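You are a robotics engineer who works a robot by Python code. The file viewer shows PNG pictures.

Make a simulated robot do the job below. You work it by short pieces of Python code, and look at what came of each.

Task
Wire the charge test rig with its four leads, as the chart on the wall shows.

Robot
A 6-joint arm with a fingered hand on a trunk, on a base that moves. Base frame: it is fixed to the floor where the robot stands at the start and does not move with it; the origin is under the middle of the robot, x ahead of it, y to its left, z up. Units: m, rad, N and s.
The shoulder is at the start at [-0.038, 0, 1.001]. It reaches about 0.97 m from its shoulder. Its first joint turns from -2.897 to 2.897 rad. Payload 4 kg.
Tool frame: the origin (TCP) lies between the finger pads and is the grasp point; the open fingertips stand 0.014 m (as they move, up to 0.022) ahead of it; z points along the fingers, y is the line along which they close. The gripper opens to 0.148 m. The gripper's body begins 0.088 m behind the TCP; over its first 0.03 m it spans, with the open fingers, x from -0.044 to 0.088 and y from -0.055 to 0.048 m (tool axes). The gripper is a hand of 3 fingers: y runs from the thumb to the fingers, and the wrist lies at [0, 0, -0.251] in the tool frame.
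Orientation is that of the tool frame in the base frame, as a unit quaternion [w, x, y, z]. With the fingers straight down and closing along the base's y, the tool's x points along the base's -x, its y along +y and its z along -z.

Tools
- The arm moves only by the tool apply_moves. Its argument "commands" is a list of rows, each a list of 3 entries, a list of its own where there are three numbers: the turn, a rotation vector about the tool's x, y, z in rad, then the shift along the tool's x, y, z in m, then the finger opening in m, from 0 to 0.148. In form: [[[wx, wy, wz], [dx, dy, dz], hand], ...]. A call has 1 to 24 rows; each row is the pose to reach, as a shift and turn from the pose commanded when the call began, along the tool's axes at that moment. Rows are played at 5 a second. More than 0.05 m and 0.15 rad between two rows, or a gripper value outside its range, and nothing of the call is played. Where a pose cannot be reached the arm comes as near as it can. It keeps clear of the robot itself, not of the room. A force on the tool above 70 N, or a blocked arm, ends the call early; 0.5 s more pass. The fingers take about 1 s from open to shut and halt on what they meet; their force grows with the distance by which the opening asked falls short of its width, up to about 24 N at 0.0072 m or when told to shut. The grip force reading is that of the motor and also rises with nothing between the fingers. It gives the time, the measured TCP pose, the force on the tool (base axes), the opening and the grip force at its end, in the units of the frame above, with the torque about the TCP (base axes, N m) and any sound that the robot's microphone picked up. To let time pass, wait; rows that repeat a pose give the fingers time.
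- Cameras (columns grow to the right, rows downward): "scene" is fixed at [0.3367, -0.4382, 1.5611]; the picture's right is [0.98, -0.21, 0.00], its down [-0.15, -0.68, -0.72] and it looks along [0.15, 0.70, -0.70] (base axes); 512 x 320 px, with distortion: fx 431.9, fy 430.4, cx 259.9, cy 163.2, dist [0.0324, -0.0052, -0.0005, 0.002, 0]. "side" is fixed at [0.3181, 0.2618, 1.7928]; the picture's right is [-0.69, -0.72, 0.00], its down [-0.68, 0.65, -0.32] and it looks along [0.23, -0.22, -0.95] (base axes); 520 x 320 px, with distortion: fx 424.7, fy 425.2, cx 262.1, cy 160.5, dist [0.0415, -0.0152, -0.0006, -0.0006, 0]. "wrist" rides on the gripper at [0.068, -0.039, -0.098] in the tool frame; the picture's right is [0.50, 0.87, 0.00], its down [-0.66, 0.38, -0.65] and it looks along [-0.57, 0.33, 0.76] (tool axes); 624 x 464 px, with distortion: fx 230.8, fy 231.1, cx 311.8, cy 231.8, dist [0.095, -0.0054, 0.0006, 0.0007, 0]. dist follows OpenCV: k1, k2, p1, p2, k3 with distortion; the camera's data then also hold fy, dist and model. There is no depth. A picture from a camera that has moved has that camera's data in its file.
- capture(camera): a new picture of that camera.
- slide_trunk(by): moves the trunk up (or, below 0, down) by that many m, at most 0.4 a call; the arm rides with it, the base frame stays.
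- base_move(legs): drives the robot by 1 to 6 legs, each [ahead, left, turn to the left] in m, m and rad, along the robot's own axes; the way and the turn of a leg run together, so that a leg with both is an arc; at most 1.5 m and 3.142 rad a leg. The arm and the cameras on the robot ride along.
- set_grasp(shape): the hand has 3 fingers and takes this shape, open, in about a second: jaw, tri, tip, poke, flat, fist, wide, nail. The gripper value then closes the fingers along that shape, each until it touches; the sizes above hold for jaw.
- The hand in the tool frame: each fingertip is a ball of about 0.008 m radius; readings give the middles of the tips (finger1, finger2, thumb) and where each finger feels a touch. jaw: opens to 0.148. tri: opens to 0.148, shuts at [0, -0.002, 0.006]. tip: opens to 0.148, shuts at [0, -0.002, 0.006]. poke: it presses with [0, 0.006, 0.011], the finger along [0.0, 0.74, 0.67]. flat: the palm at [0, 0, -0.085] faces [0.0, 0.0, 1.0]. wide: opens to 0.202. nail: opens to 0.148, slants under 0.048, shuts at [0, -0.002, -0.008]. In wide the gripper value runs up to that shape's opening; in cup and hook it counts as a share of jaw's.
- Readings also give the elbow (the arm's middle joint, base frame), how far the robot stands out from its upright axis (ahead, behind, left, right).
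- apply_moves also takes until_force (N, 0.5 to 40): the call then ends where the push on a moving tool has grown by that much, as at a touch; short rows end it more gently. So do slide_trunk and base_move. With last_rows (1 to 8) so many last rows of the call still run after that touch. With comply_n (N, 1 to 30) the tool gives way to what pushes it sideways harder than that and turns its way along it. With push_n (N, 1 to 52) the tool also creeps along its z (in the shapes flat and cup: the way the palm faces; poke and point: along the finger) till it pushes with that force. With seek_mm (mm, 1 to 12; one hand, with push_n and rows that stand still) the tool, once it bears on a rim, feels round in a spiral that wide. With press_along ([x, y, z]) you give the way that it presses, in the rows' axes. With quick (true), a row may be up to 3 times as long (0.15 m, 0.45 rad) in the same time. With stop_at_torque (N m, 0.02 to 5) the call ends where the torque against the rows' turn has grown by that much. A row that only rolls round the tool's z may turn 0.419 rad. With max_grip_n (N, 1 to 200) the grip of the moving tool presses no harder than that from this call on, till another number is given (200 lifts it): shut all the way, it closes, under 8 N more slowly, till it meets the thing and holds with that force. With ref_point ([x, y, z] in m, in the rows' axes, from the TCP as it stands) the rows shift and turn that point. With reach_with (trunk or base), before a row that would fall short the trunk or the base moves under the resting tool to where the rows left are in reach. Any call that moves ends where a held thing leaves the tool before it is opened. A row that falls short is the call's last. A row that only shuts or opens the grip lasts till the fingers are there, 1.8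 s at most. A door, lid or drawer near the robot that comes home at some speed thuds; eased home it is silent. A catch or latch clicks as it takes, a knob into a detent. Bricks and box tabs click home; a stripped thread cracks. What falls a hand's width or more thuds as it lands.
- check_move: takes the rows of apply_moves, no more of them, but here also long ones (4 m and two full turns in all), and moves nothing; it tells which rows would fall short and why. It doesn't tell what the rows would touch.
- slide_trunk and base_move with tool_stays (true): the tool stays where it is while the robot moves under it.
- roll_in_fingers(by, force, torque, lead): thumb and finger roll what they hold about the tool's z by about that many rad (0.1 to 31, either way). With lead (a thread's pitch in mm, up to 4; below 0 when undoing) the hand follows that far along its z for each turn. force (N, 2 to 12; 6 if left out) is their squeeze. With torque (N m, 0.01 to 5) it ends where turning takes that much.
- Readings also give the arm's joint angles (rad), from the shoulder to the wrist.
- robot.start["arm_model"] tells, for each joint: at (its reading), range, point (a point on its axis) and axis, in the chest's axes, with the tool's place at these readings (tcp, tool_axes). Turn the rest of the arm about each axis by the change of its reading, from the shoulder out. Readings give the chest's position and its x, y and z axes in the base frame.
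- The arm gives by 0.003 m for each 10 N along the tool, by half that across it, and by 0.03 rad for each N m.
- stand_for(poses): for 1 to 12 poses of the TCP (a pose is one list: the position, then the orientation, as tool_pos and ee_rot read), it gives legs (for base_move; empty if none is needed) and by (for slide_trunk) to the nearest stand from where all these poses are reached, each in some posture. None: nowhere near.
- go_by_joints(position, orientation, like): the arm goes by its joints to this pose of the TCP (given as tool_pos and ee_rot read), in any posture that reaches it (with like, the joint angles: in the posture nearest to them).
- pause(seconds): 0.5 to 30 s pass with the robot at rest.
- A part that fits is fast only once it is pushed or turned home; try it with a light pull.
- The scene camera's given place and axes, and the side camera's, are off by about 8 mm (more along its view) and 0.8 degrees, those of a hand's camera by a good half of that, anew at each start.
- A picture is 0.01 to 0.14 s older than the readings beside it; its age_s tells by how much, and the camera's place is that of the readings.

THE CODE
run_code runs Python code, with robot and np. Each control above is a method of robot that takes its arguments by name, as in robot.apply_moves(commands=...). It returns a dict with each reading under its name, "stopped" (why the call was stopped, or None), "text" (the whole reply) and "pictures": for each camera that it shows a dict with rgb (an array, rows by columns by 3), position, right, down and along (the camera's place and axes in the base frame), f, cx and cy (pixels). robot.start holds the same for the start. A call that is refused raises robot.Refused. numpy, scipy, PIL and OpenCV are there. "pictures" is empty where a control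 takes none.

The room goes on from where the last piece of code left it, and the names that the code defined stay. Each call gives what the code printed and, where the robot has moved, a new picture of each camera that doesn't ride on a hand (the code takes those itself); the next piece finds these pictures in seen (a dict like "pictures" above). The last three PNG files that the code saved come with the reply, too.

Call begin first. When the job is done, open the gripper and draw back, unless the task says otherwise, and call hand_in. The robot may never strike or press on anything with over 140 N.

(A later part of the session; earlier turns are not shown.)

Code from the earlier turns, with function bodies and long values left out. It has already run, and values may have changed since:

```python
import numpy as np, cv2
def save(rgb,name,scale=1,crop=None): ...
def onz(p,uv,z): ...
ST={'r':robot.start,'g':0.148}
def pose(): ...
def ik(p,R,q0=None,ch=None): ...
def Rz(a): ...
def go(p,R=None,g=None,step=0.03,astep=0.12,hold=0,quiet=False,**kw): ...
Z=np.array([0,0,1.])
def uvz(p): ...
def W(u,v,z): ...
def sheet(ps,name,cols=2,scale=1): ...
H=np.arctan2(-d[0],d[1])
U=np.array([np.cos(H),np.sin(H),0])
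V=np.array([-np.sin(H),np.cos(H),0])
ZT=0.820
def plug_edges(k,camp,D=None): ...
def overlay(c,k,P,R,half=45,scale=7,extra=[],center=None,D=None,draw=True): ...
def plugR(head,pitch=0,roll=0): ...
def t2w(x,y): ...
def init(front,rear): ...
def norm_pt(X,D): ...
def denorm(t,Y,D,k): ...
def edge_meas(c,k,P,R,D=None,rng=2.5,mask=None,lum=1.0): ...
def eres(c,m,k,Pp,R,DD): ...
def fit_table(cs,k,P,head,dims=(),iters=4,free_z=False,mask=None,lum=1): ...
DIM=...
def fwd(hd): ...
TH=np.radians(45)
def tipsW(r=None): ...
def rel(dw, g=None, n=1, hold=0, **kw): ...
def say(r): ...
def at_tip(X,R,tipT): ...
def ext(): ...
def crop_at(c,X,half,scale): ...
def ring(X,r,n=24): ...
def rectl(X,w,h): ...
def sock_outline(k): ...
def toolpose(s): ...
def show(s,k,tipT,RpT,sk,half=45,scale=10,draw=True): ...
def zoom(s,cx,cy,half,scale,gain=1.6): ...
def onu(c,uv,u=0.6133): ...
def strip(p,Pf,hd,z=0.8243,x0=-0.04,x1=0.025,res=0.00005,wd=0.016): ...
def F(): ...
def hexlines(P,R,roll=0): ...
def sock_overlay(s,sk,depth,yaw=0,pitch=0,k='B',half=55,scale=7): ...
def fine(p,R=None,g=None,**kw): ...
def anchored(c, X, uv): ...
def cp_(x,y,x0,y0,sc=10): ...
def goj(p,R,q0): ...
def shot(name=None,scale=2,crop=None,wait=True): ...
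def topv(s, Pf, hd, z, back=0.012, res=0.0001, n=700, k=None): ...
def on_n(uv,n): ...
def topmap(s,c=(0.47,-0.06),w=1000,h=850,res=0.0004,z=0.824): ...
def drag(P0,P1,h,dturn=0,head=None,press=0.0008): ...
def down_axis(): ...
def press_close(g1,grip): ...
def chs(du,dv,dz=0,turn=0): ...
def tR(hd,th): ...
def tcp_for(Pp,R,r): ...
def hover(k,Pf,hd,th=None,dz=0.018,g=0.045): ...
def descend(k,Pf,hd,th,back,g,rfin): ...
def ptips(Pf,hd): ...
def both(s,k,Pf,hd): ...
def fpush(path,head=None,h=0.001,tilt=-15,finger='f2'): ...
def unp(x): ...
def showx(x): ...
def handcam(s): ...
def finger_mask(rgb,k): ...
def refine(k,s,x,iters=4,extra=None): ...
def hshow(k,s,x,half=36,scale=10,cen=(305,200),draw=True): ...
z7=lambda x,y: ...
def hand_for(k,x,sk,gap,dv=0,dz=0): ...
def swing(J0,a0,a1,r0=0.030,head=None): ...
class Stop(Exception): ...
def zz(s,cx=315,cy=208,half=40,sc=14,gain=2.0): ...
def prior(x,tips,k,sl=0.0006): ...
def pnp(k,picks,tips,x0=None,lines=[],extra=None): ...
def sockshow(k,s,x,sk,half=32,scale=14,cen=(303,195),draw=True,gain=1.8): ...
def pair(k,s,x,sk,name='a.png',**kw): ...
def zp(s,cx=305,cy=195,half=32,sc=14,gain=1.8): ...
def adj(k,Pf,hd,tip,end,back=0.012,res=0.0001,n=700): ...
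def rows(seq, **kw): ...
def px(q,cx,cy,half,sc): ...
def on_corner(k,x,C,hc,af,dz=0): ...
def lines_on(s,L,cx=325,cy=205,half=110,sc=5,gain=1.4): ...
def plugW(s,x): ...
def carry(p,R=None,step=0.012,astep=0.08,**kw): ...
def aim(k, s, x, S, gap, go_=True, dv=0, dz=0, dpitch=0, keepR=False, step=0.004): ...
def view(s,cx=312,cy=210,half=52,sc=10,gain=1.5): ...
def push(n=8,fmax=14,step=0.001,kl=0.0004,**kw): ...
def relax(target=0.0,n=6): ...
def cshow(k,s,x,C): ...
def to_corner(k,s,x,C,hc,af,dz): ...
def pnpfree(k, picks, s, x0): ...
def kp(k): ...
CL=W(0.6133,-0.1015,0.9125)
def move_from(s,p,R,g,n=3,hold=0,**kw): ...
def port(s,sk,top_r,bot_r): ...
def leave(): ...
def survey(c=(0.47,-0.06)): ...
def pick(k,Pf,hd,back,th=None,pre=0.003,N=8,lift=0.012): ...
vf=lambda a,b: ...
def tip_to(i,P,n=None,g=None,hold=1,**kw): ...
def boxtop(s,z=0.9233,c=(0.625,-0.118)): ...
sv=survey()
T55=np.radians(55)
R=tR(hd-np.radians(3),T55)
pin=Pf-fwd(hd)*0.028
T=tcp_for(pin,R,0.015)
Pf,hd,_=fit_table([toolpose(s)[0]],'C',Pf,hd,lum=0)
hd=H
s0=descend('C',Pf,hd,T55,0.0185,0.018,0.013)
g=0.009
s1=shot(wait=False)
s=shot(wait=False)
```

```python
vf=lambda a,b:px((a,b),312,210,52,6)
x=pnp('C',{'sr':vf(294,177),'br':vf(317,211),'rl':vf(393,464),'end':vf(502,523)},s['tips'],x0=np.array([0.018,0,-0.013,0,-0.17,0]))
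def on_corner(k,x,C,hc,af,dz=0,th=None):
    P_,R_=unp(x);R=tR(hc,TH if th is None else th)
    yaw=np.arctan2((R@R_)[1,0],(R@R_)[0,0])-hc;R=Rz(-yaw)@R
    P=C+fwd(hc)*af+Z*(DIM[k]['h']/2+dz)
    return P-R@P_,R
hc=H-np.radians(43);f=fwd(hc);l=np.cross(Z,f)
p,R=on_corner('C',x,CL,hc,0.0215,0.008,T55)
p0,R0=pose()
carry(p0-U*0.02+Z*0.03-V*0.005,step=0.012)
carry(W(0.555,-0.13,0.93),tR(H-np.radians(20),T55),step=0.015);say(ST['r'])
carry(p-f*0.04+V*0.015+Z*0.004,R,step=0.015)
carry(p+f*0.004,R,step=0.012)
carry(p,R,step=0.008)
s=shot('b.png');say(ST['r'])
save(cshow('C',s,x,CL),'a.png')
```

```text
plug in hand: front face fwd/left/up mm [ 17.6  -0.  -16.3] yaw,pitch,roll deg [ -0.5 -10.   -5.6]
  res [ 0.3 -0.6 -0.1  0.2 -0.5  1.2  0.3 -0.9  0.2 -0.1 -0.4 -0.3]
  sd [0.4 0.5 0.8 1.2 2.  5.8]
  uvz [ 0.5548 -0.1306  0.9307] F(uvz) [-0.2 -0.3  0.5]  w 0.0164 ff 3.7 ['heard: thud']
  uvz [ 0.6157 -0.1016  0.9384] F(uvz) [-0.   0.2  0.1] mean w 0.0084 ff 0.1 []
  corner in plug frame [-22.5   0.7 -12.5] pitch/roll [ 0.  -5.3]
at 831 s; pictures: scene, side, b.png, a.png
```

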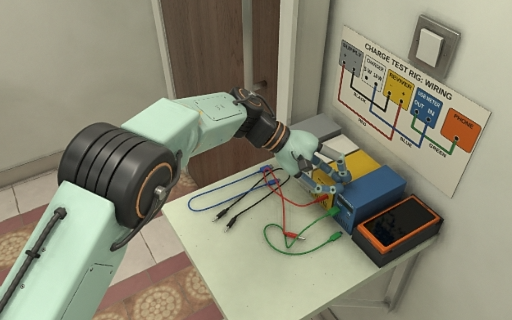

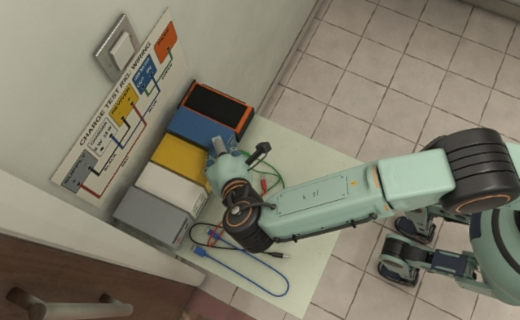

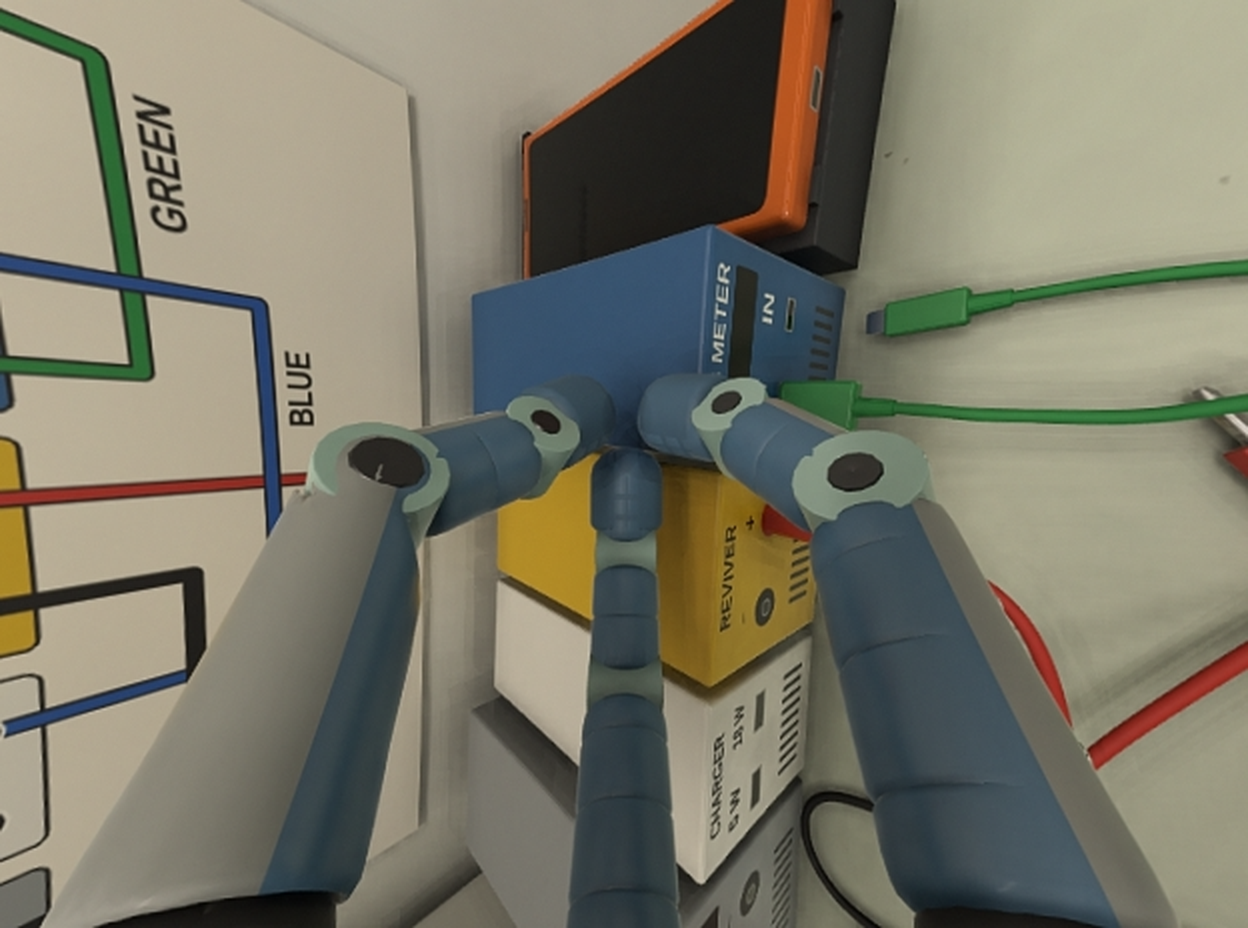

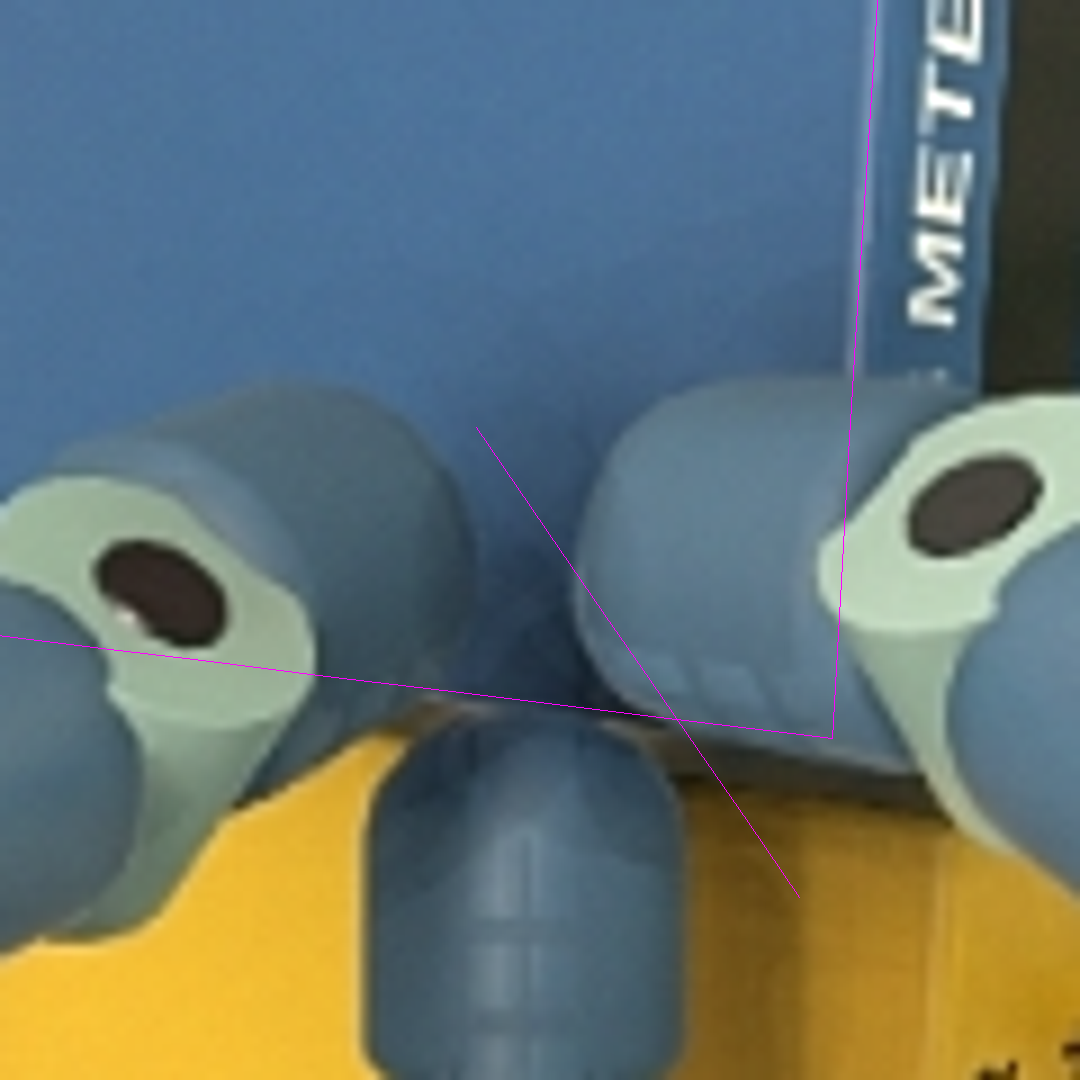

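```python
rel(Z*0.02-U*0.05,g=0.04,n=3)
sv=survey();save(topmap(sv,c=(0.53,-0.13),w=900,h=800,res=0.00025),'b.png')
```

```text
uvz [ 0.5659 -0.1016  0.9565] F(uvz) [ 0.1 -0.1  0.2]  w 0.0395 ff 0.0 []
at 836 s; pictures: scene, side, a.png, b.png
```

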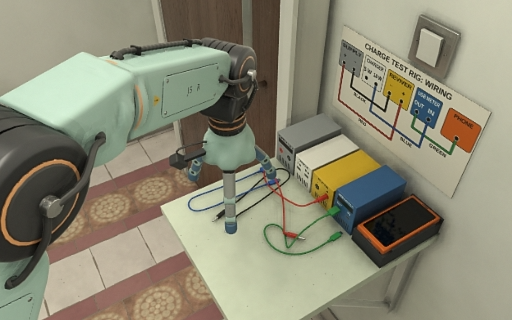

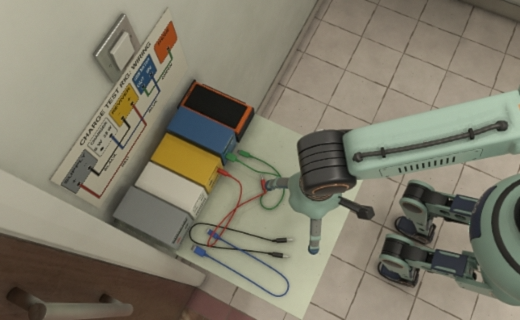

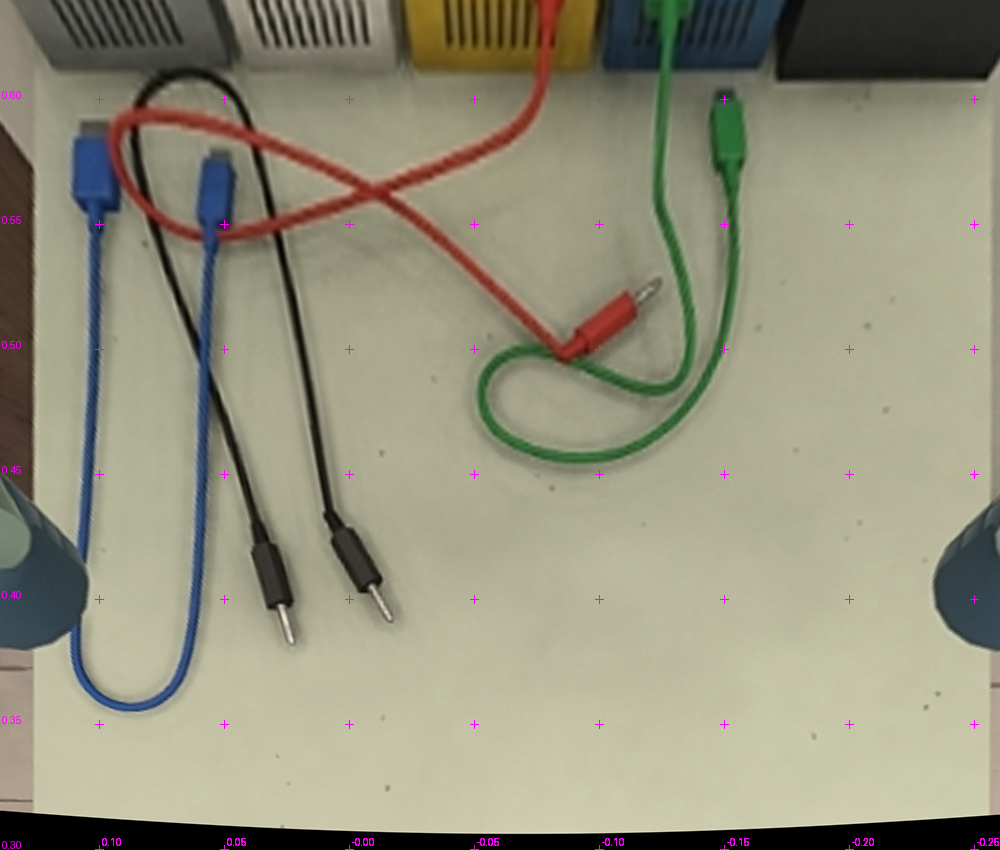

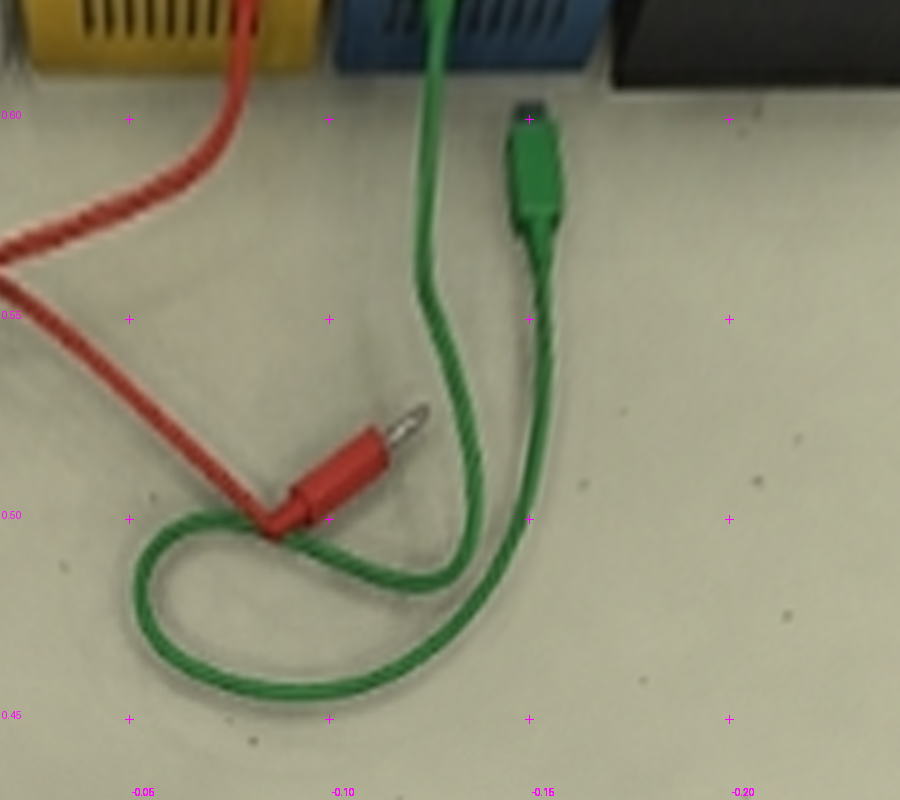

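```python
Pf=topmap.f(532,120,ZT+0.0033);hd=H+np.radians(6)
R=tR(H,T55);pin=Pf-fwd(hd)*0.028;pin[2]=ZT+0.0105;T=tcp_for(pin,R,0.015)
go(W(0.50,-0.17,0.95),tR(H-np.radians(25),np.radians(40)),g=0.024,quiet=True)
go(T+Z*0.06-V*0.02,R,quiet=True);go(T+Z*0.016-V*0.012,R,step=0.012,quiet=True);go(T+Z*0.012-V*0.002,R,step=0.006,quiet=True)
s=shot();print(ST['r']['joint angles'])
Pf,hd,_=fit_table([toolpose(s)[0]],'C',Pf,hd,lum=0)
PA=W(0.6133,-0.1178,0.865)
sheet(both(s,'C',Pf,hd)+[overlay(toolpose(s)[0],'A',PA,plugR(H),50,7,extra=[PA-U*0.0338])],'a.png');save(s['rgb'],'b.png',2)
```

```text
[-0.326, 0.506, 0.0, 1.95, -2.522, 0.525, -0.408]
C uvz [ 0.6    -0.1477  0.8233] head-H 9.3 {} n 29 med 0.38
at 844 s; pictures: scene, side, a.png, b.png
```

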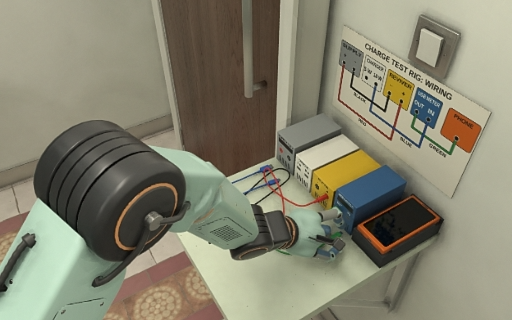

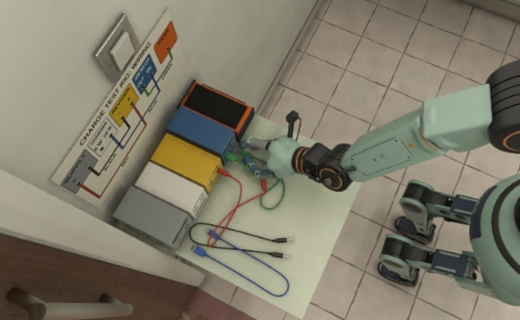

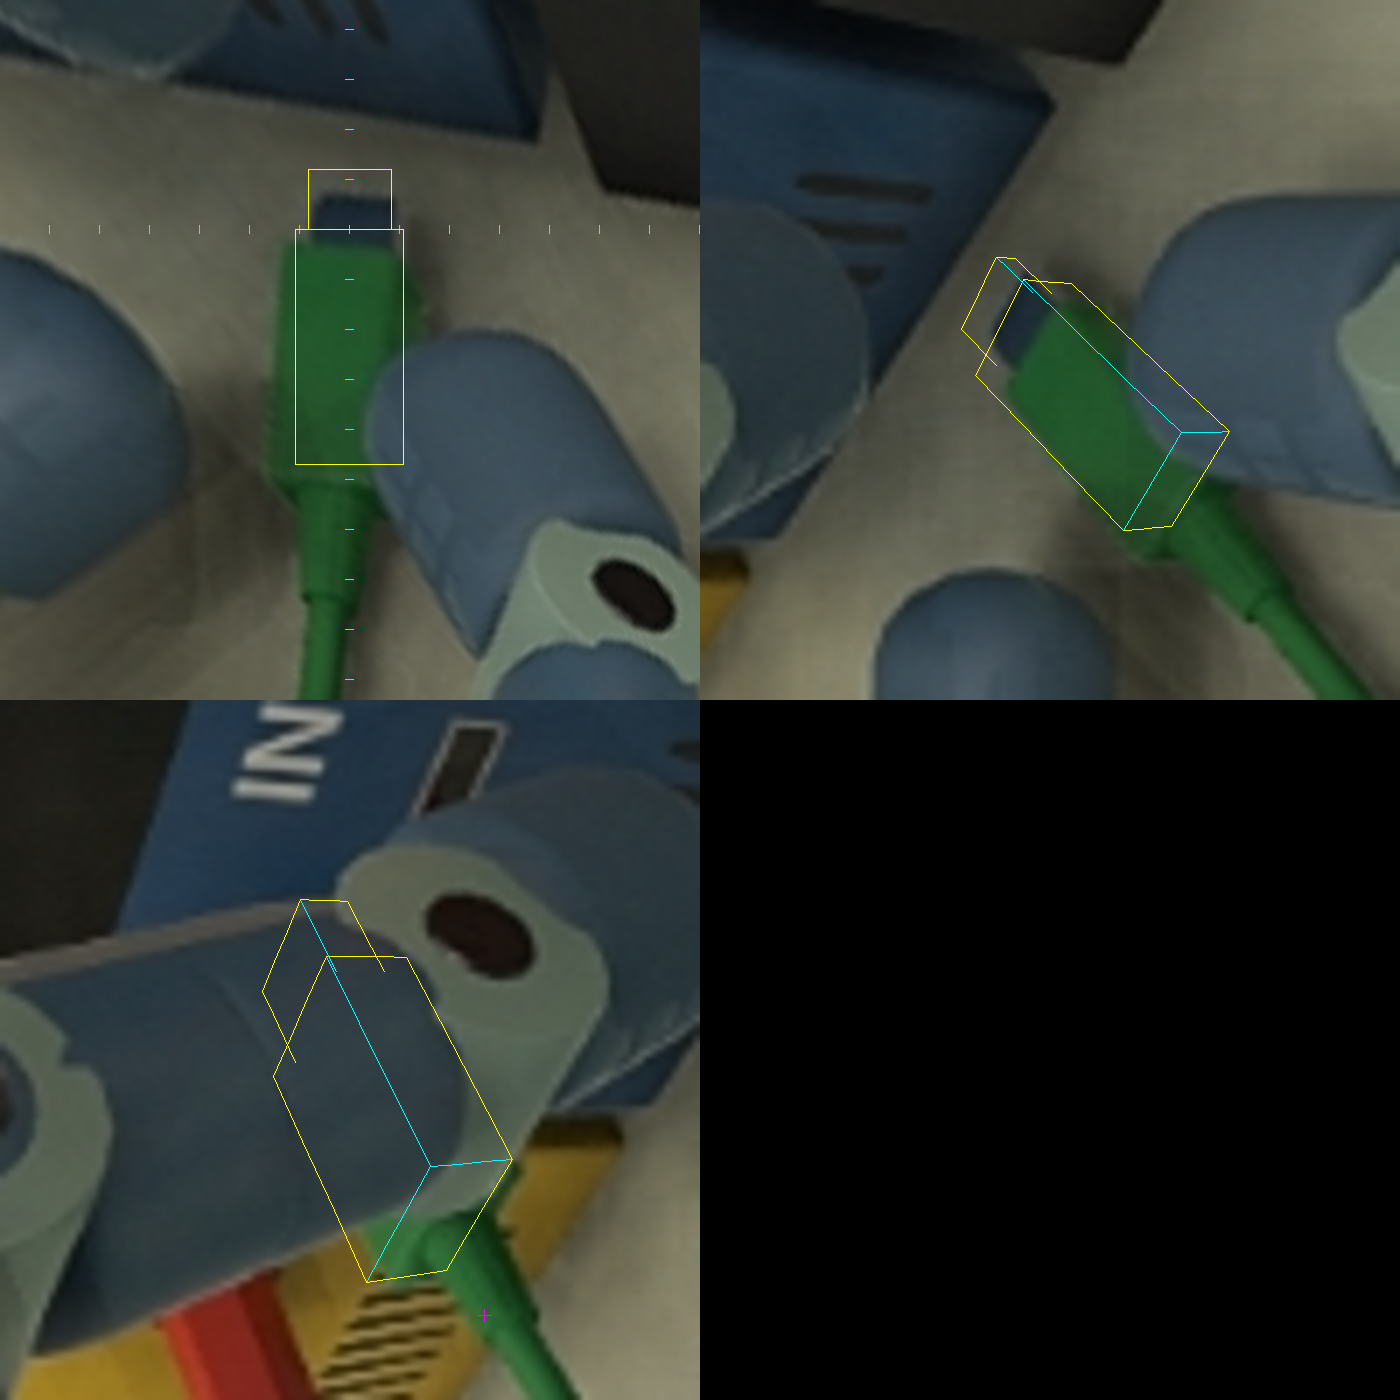

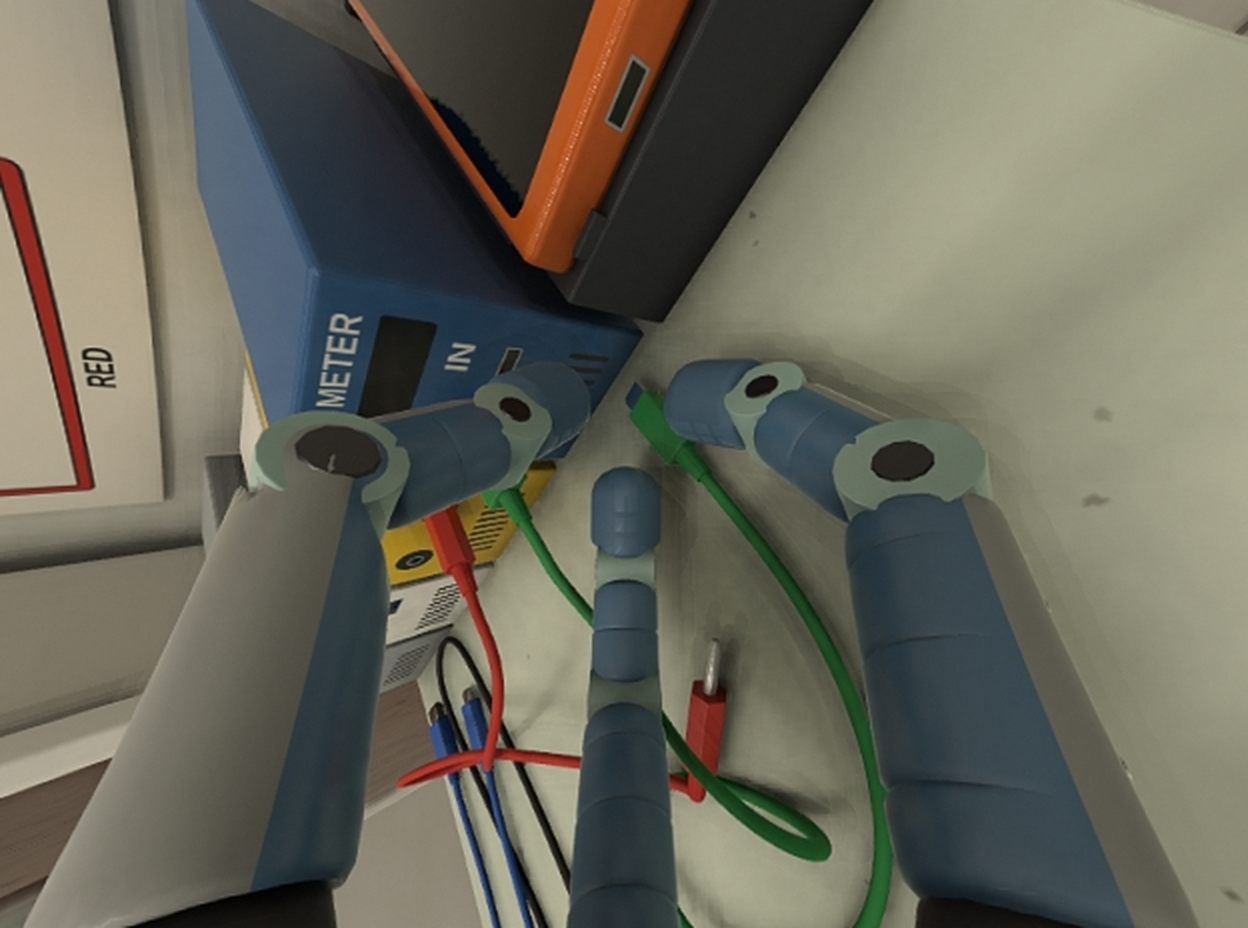

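```python
Pf,hd=adj('C',Pf,hd,(355,200),(328,603))
Pf,hd,_=fit_table([toolpose(s)[0]],'C',Pf,hd,lum=0)
hd=min(hd,H+np.radians(3))
s0=descend('C',Pf,hd,T55,0.018,0.018,0.013)
g=0.009
rows([(-Z*0.001,0.015),(-Z*0.002,g),(-Z*0.002,g),(-Z*0.002,g)],max_grip_n=3.5);ptips(Pf,hd)
s1=shot(wait=False)
pt=0.5*(toolpose(s1)[1]+toolpose(s0)[1]-Z*0.002);Rt=toolpose(s1)[2]
pinch=pt+Rt@np.array([0,0.006,0.005]);d=W(0.583,-0.1178,0)-pinch;d[2]=0;print('pinch',uvz(pinch),'d',uvz(d))
if 'touch' in ST['r']:
    rows([(Z*0.012-V*0.010,g),(Z*0.045-V*0.014,g),(Z*0.064-V*0.002,g),(Z*0.064+d,g),(Z*0.054+d,g),(Z*0.049+d,g)])
    s2=shot(wait=False)
    if 'touch' in ST['r']:
        rows([(-Z*0.002*i,g) for i in range(1,6)]+[(-Z*0.0105,g)]*2)
        s3=shot(wait=False)
        rows([(Z*0,0.004)]*2,max_grip_n=9)
        rows([(Z*0.005,0.004),(Z*0.011,0.004),(Z*0.016-U*0.004,0.004)])
        s=shot(wait=False);sheet([view(s1,sc=7),view(s2,sc=7),view(s3,sc=7),view(s,sc=7)],'a.png')
```

```text
len 0.0404 uvz [ 0.5966 -0.1484  0.8233] head 5.5
C uvz [ 0.5963 -0.1487  0.8233] head-H 6.7 {} n 34 med 0.2 
  ! ['touch: [[0.0171, 0.0152, 0.0113], -, -]']
  uvz [ 0.5761 -0.1501  0.8391] F(uvz) [ 1.6 -0.8  2. ] mean w 0.0172 ff 0.0 ['touch: [[0.0164, 0.0141, 0.0107], [-0.0173, 0.016, 0.0115], -]']
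  tips in plug frame mm [[-19.9, -15.5, 9.3], [-19.6, 13.8, 9.4], [-4.8, -0.0, 30.3]]
  uvz [ 0.5765 -0.1496  0.8354] F(uvz) [ 0.4 -0.3  1.3] mean w 0.0125 ff 3.5 ['touch: [[0.0077, 0.0081, 0.0068], [-0.0057, 0.0065, 0.0063], -]']
   tips [[12.8, 4.6, 4.5], [-11.6, 5.1, 5.6], [-0.4, -11.1, 5.2]]
  tips in plug frame mm [[-18.7, -12.7, 9.1], [-18.2, 11.7, 8.0], [-9.1, 0.6, 21.5]]
pinch [ 0.577  -0.1504  0.8288] d [0.006  0.0326 0.    ]
  uvz [ 0.5845 -0.118   0.885 ] F(uvz) [-0.6 -0.7 -0.2]  w 0.0078 ff 0.2 []
   tips [[11.3, 5.9, 6.0], [-11.2, 7.0, 6.1], [0.5, -12.4, 6.1]]
at 851 s; pictures: scene, side
```

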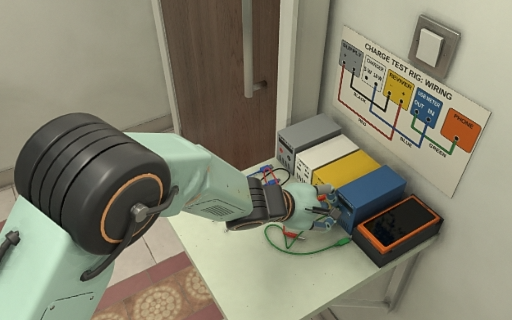

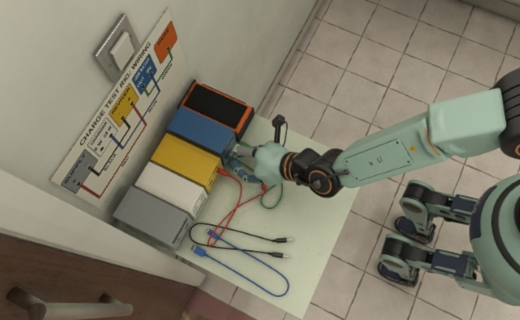

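```python
sheet([view(s1,sc=7),view(s2,sc=7)],'a.png');s=shot('b.png')
```

```text
at 852 s; pictures: scene, side, a.png, b.png
```

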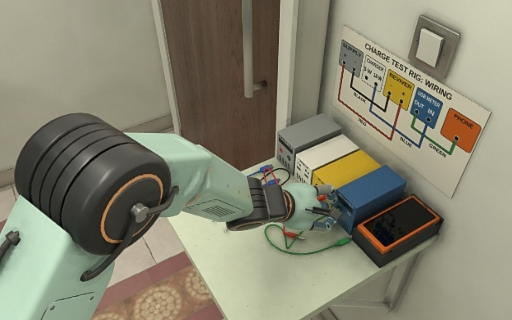

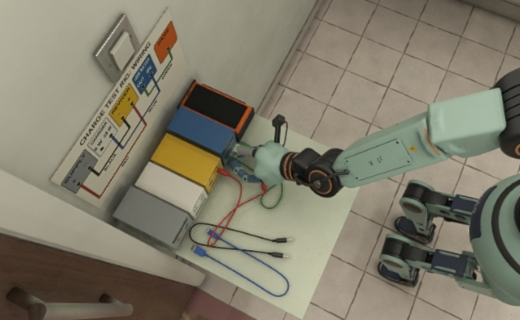

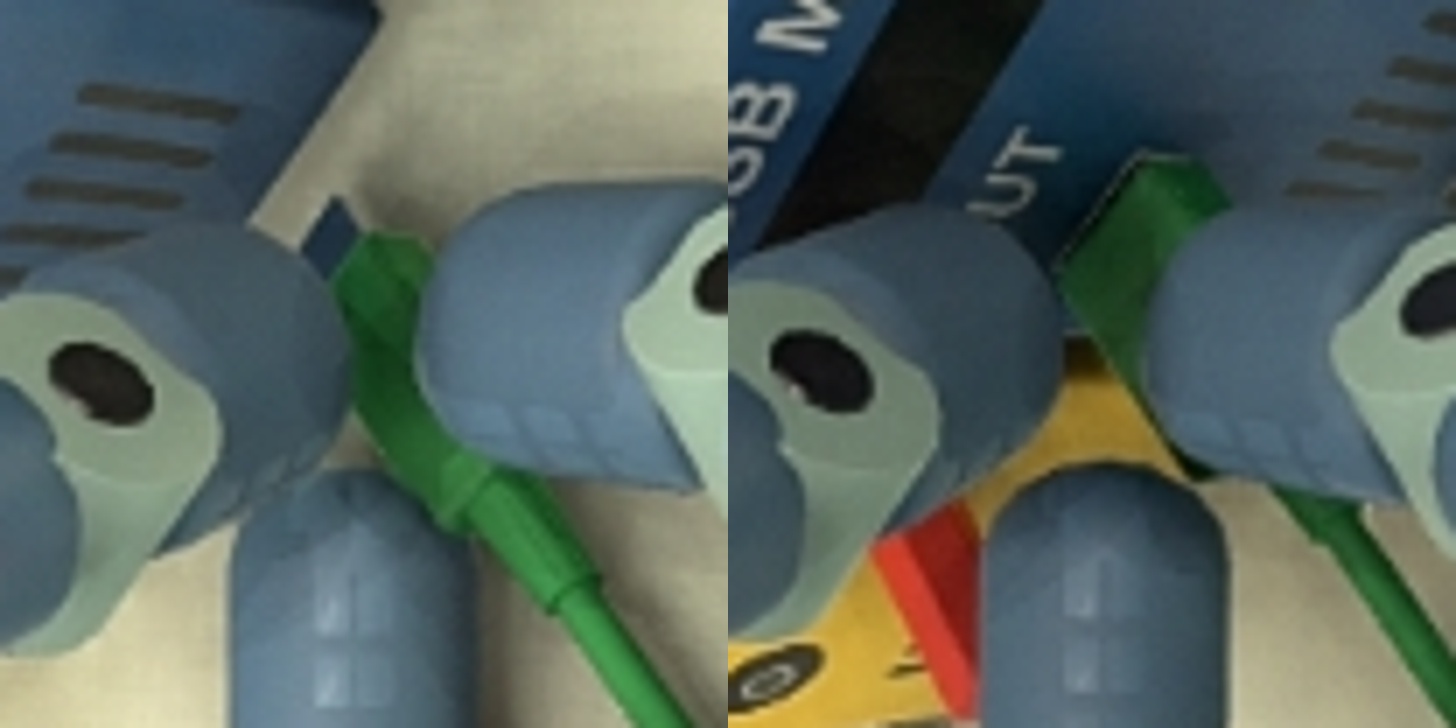

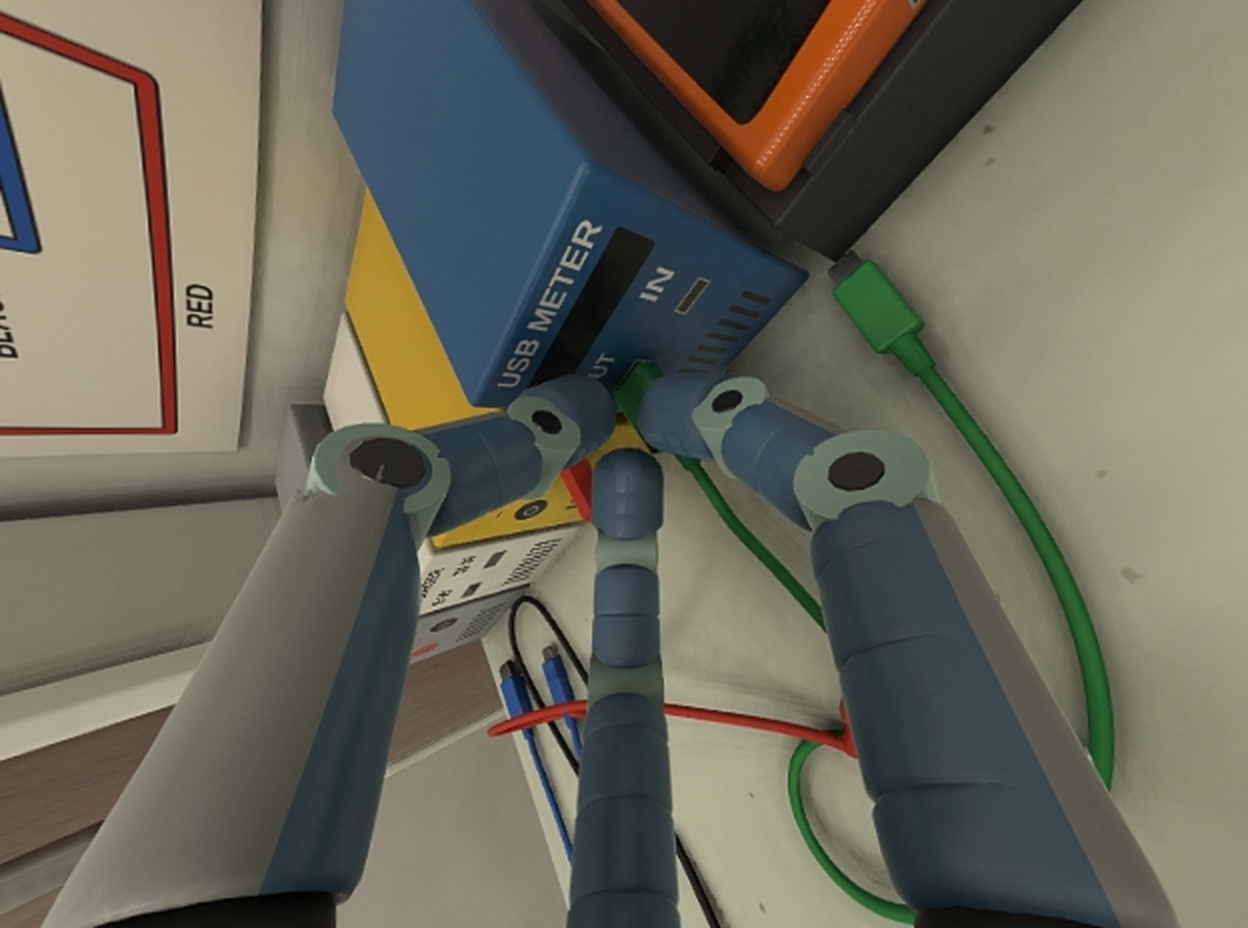

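```python
c=toolpose(s)[0]
a,b=onz(c,(846/2-.25,263/2-.25),ZT+0.0035),onz(c,(925/2-.25,369/2-.25),ZT+0.0033);hd=np.arctan2((a-b)[1],(a-b)[0]);Pf=a-fwd(hd)*0.006
print(uvz(Pf),np.degrees(hd-H))
R=tR(H,T55);pin=Pf-fwd(hd)*0.030;pin[2]=ZT+0.0105;T=tcp_for(pin,R,0.015)
rel(Z*0.012-U*0.008,g=0.024,n=2)
p0,R0=pose();go(np.r_[T[:2],p0[2]],R,quiet=True);go(T+Z*0.014+V*0.004,R,step=0.012,quiet=True)
s=shot();print(ST['r']['joint angles'])
Pf,hd,_=fit_table([toolpose(s)[0]],'C',Pf,hd,lum=0)
sheet(both(s,'C',Pf,hd),'a.png')
```

```text
[ 0.6003 -0.172   0.8235] -7.766696521900478
  uvz [ 0.5751 -0.1173  0.8964] F(uvz) [ 0.3  0.2 -0.4]  w 0.0222 ff 0.0 []
[-0.314, 0.497, 0.0, 1.963, -2.541, 0.532, -0.393]
C uvz [ 0.6012 -0.1716  0.8233] head-H -6.7 {} n 28 med 0.17
at 855 s; pictures: scene, side, a.png
```

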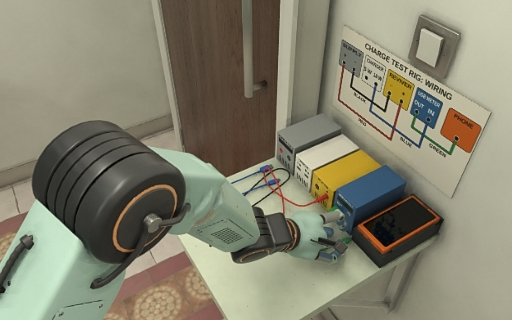

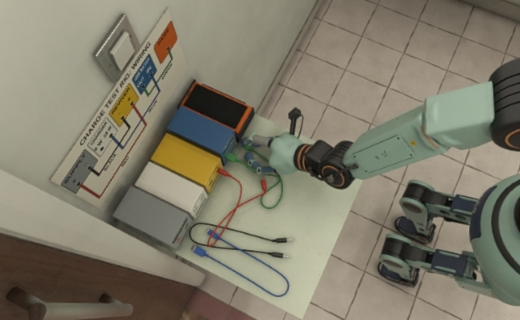

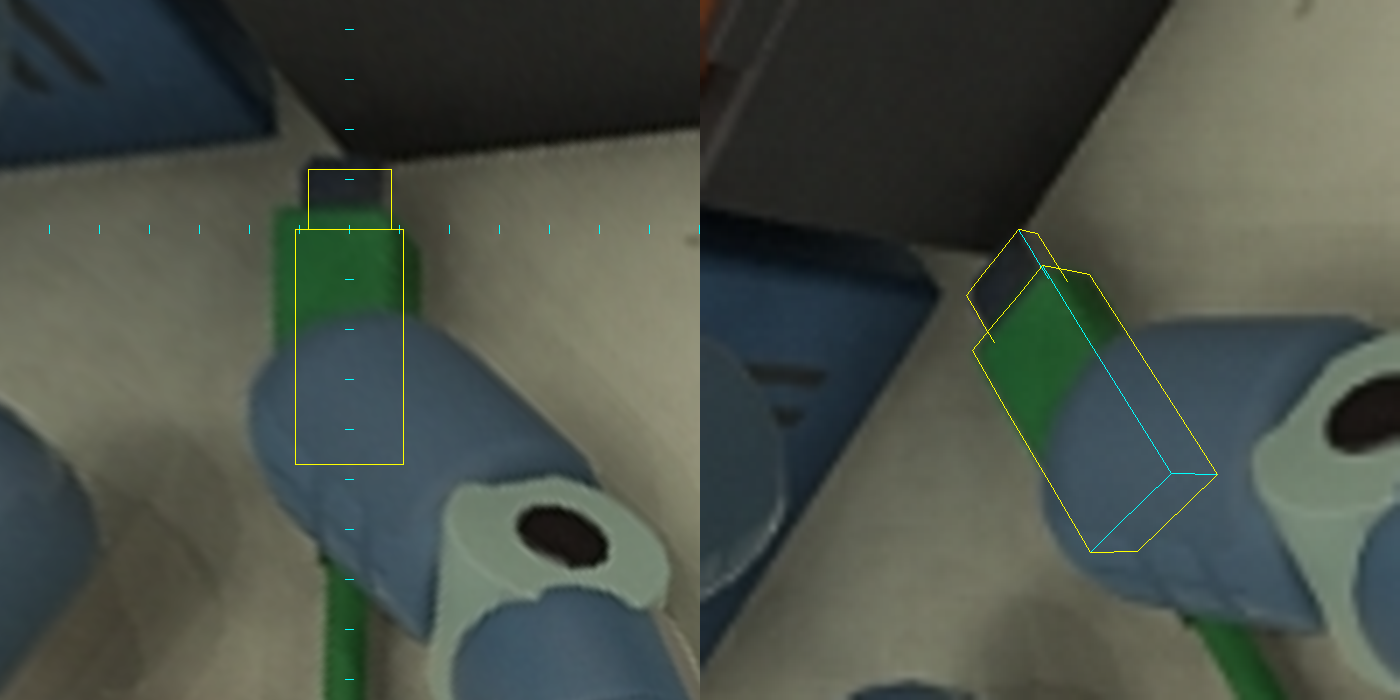

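```python
s0=descend('C',Pf,hd,T55,0.018,0.018,0.013)
g=0.006
rows([(-Z*0.001,0.015),(-Z*0.003,g),(-Z*0.003,g),(-Z*0.003,g)],max_grip_n=6);ptips(Pf,hd)
s1=shot(wait=False)
rows([(Z*0.003-U*0.001,g),(Z*0.006-U*0.004,g),(Z*0.009-U*0.009,g)])
for i in range(3):
    if 'touch' in ST['r']: rel(-U*0.015-V*0.007,n=4)
s=shot(wait=False);sheet([view(s1,sc=8),view(s,sc=8)],'a.png')
```

```text
! ['touch: [[0.0166, 0.0155, 0.0111], [-0.0173, 0.0148, 0.0116], -]']
  uvz [ 0.5822 -0.1686  0.8389] F(uvz) [-0.2  0.1  1.9] mean w 0.0185 ff 0.0 ['touch: [[0.0165, 0.015, 0.011], [-0.0174, 0.0155, 0.0115], -]']
  tips in plug frame mm [[-19.2, -13.9, 9.5], [-18.4, 14.7, 9.4], [-4.9, 1.8, 29.7]]
  uvz [ 0.5813 -0.1681  0.8344] F(uvz) [-0.7  0.   1.2] mean w 0.015 ff 5.7 ['touch: [[0.006, 0.0059, 0.0051], [-0.0059, 0.005, 0.0062], -]']
   tips [[11.7, 3.6, 4.5], [-10.8, 2.9, 4.0], [0.2, -9.0, 3.0]]
  tips in plug frame mm [[-18.6, -10.6, 8.9], [-18.7, 11.9, 9.6], [-12.6, 1.0, 20.0]]
  uvz [ 0.5723 -0.1687  0.8423] F(uvz) [-0.4 -0.8 -0.6]  w 0.0118 ff 5.9 ['touch: [[0.0055, 0.0064, 0.0122], [-0.0063, 0.0046, 0.0114], -]']
   tips [[9.8, 4.2, 3.4], [-10.6, 3.1, 4.3], [0.4, -8.7, 3.2]]
  uvz [ 0.5585 -0.1755  0.8436] F(uvz) [ 0.2 -0.4 -0.1]  w 0.0107 ff 5.7 ['touch: [[0.0063, 0.006, 0.0133], [-0.0059, 0.0056, 0.0124], -]']
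  uvz [ 0.5419 -0.1831  0.8437] F(uvz) [-0.5 -0.1 -0.8]  w 0.0107 ff 5.9 ['touch: [[0.0048, 0.0063, 0.0135], [-0.0064, 0.0058, 0.0121], -]']
  uvz [ 0.5275 -0.1917  0.8425] F(uvz) [-0.3 -0.1  0. ]  w 0.0107 ff 5.9 ['touch: [[0.0057, 0.0063, 0.0124], [-0.0063, 0.0052, 0.0122], -]']
at 865 s; pictures: scene, side, a.png
```

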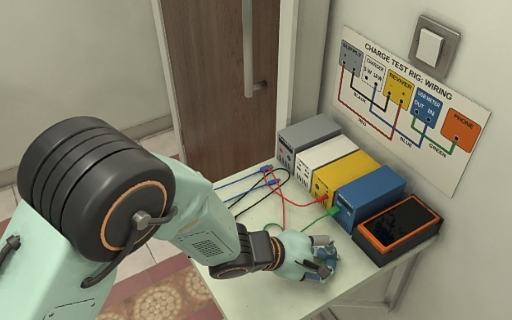

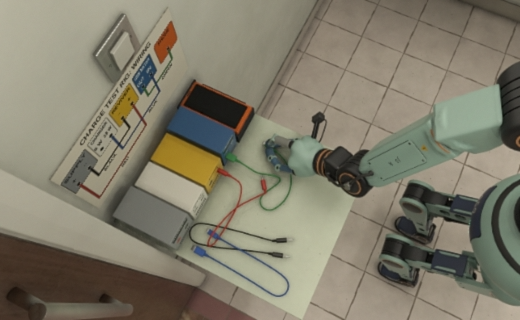

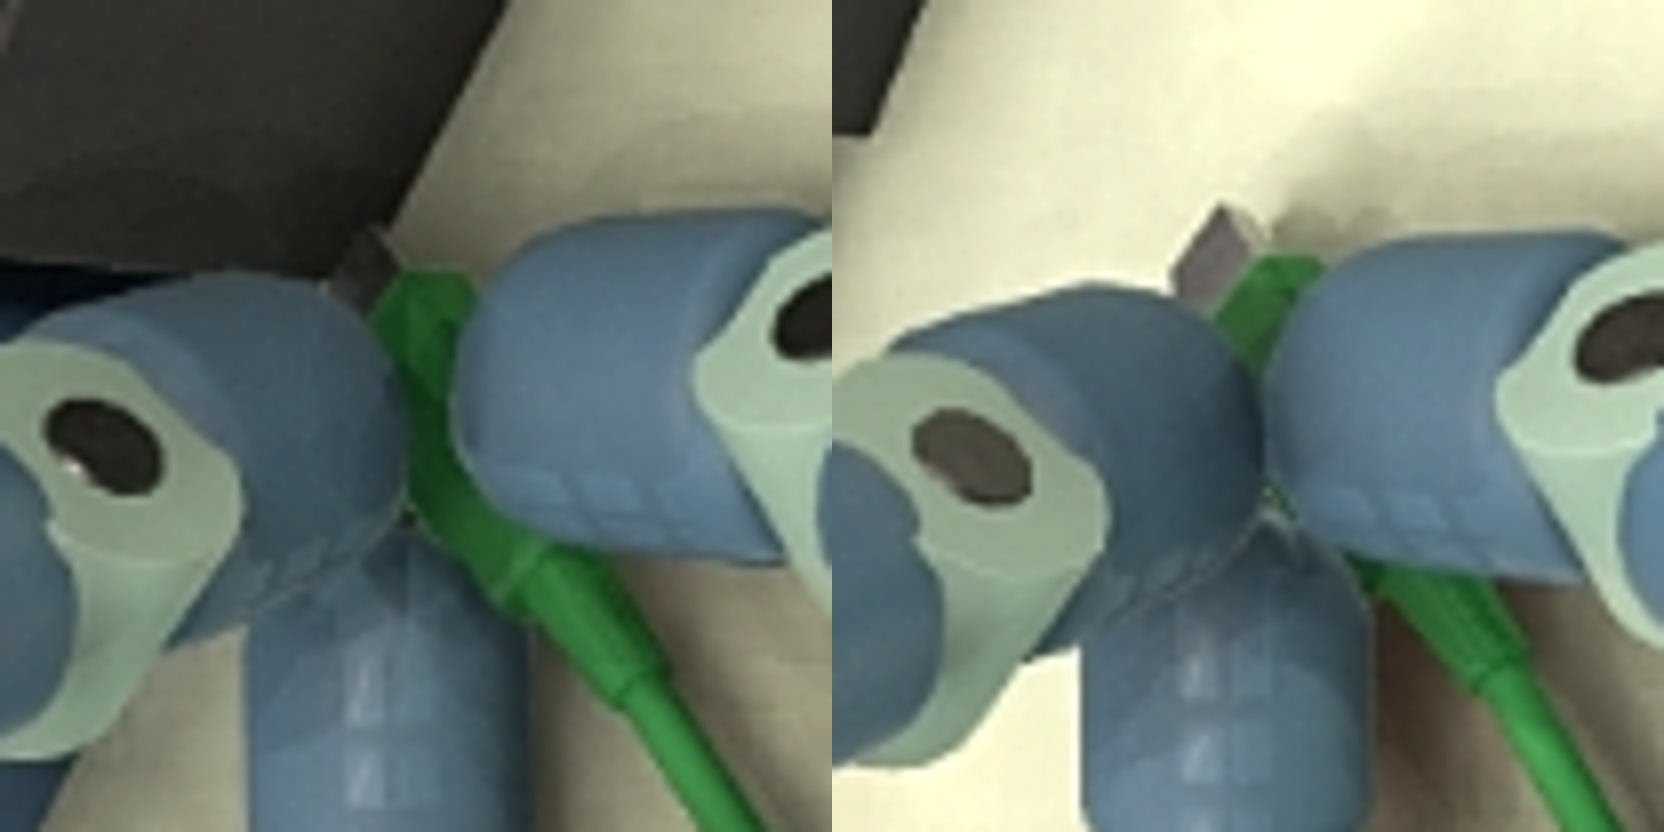

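```python
p0,R0=pose()
carry(W(0.50,-0.195,p0[2]),Rz(np.radians(-20))@R0,step=0.005,astep=0.05);say(ST['r'])
rel(-Z*0.005,n=3,hold=1)
rows([(Z*0.002,0.016),(Z*0.004,0.024),(Z*0.012,0.024),(Z*0.02,0.03)])
hd=H-np.radians(27);Pf=pose()[0]+fwd(hd)*0.02;Pf[2]=ZT+0.0033
T8=np.radians(8)
go(Pf-fwd(hd)*0.015+Z*0.04,tR(hd,T8),g=0.045,quiet=True)
s=shot();s=shot('b.png');print(ST['r']['joint angles'])
sheet(both(s,'C',Pf,hd),'a.png')
```

```text
uvz [ 0.4998 -0.1936  0.8423] F(uvz) [-1.  -0.3 -0.7]  w 0.0106 ff 5.8 ['touch: [[0.0054, 0.006, 0.0129], [-0.0067, 0.0046, 0.0121], -]']
  uvz [ 0.4996 -0.1944  0.8388] F(uvz) [-0.5  0.2 -0.3]  w 0.0106 ff 6.0 ['touch: [[0.0059, 0.0058, 0.0121], [-0.0056, 0.0047, 0.0124], -]']
  uvz [ 0.5003 -0.1937  0.8583] F(uvz) [-0.6 -0.4 -0.1]  w 0.0291 ff 0.1 []
   tips [[20.5, 11.7, 5.5], [-20.5, 11.1, 7.0], [0.0, -23.2, 6.1]]
[-0.234, 0.485, 0.0, 1.536, -0.183, 0.831, -2.318]
at 872 s; pictures: scene, side, b.png, a.png
```

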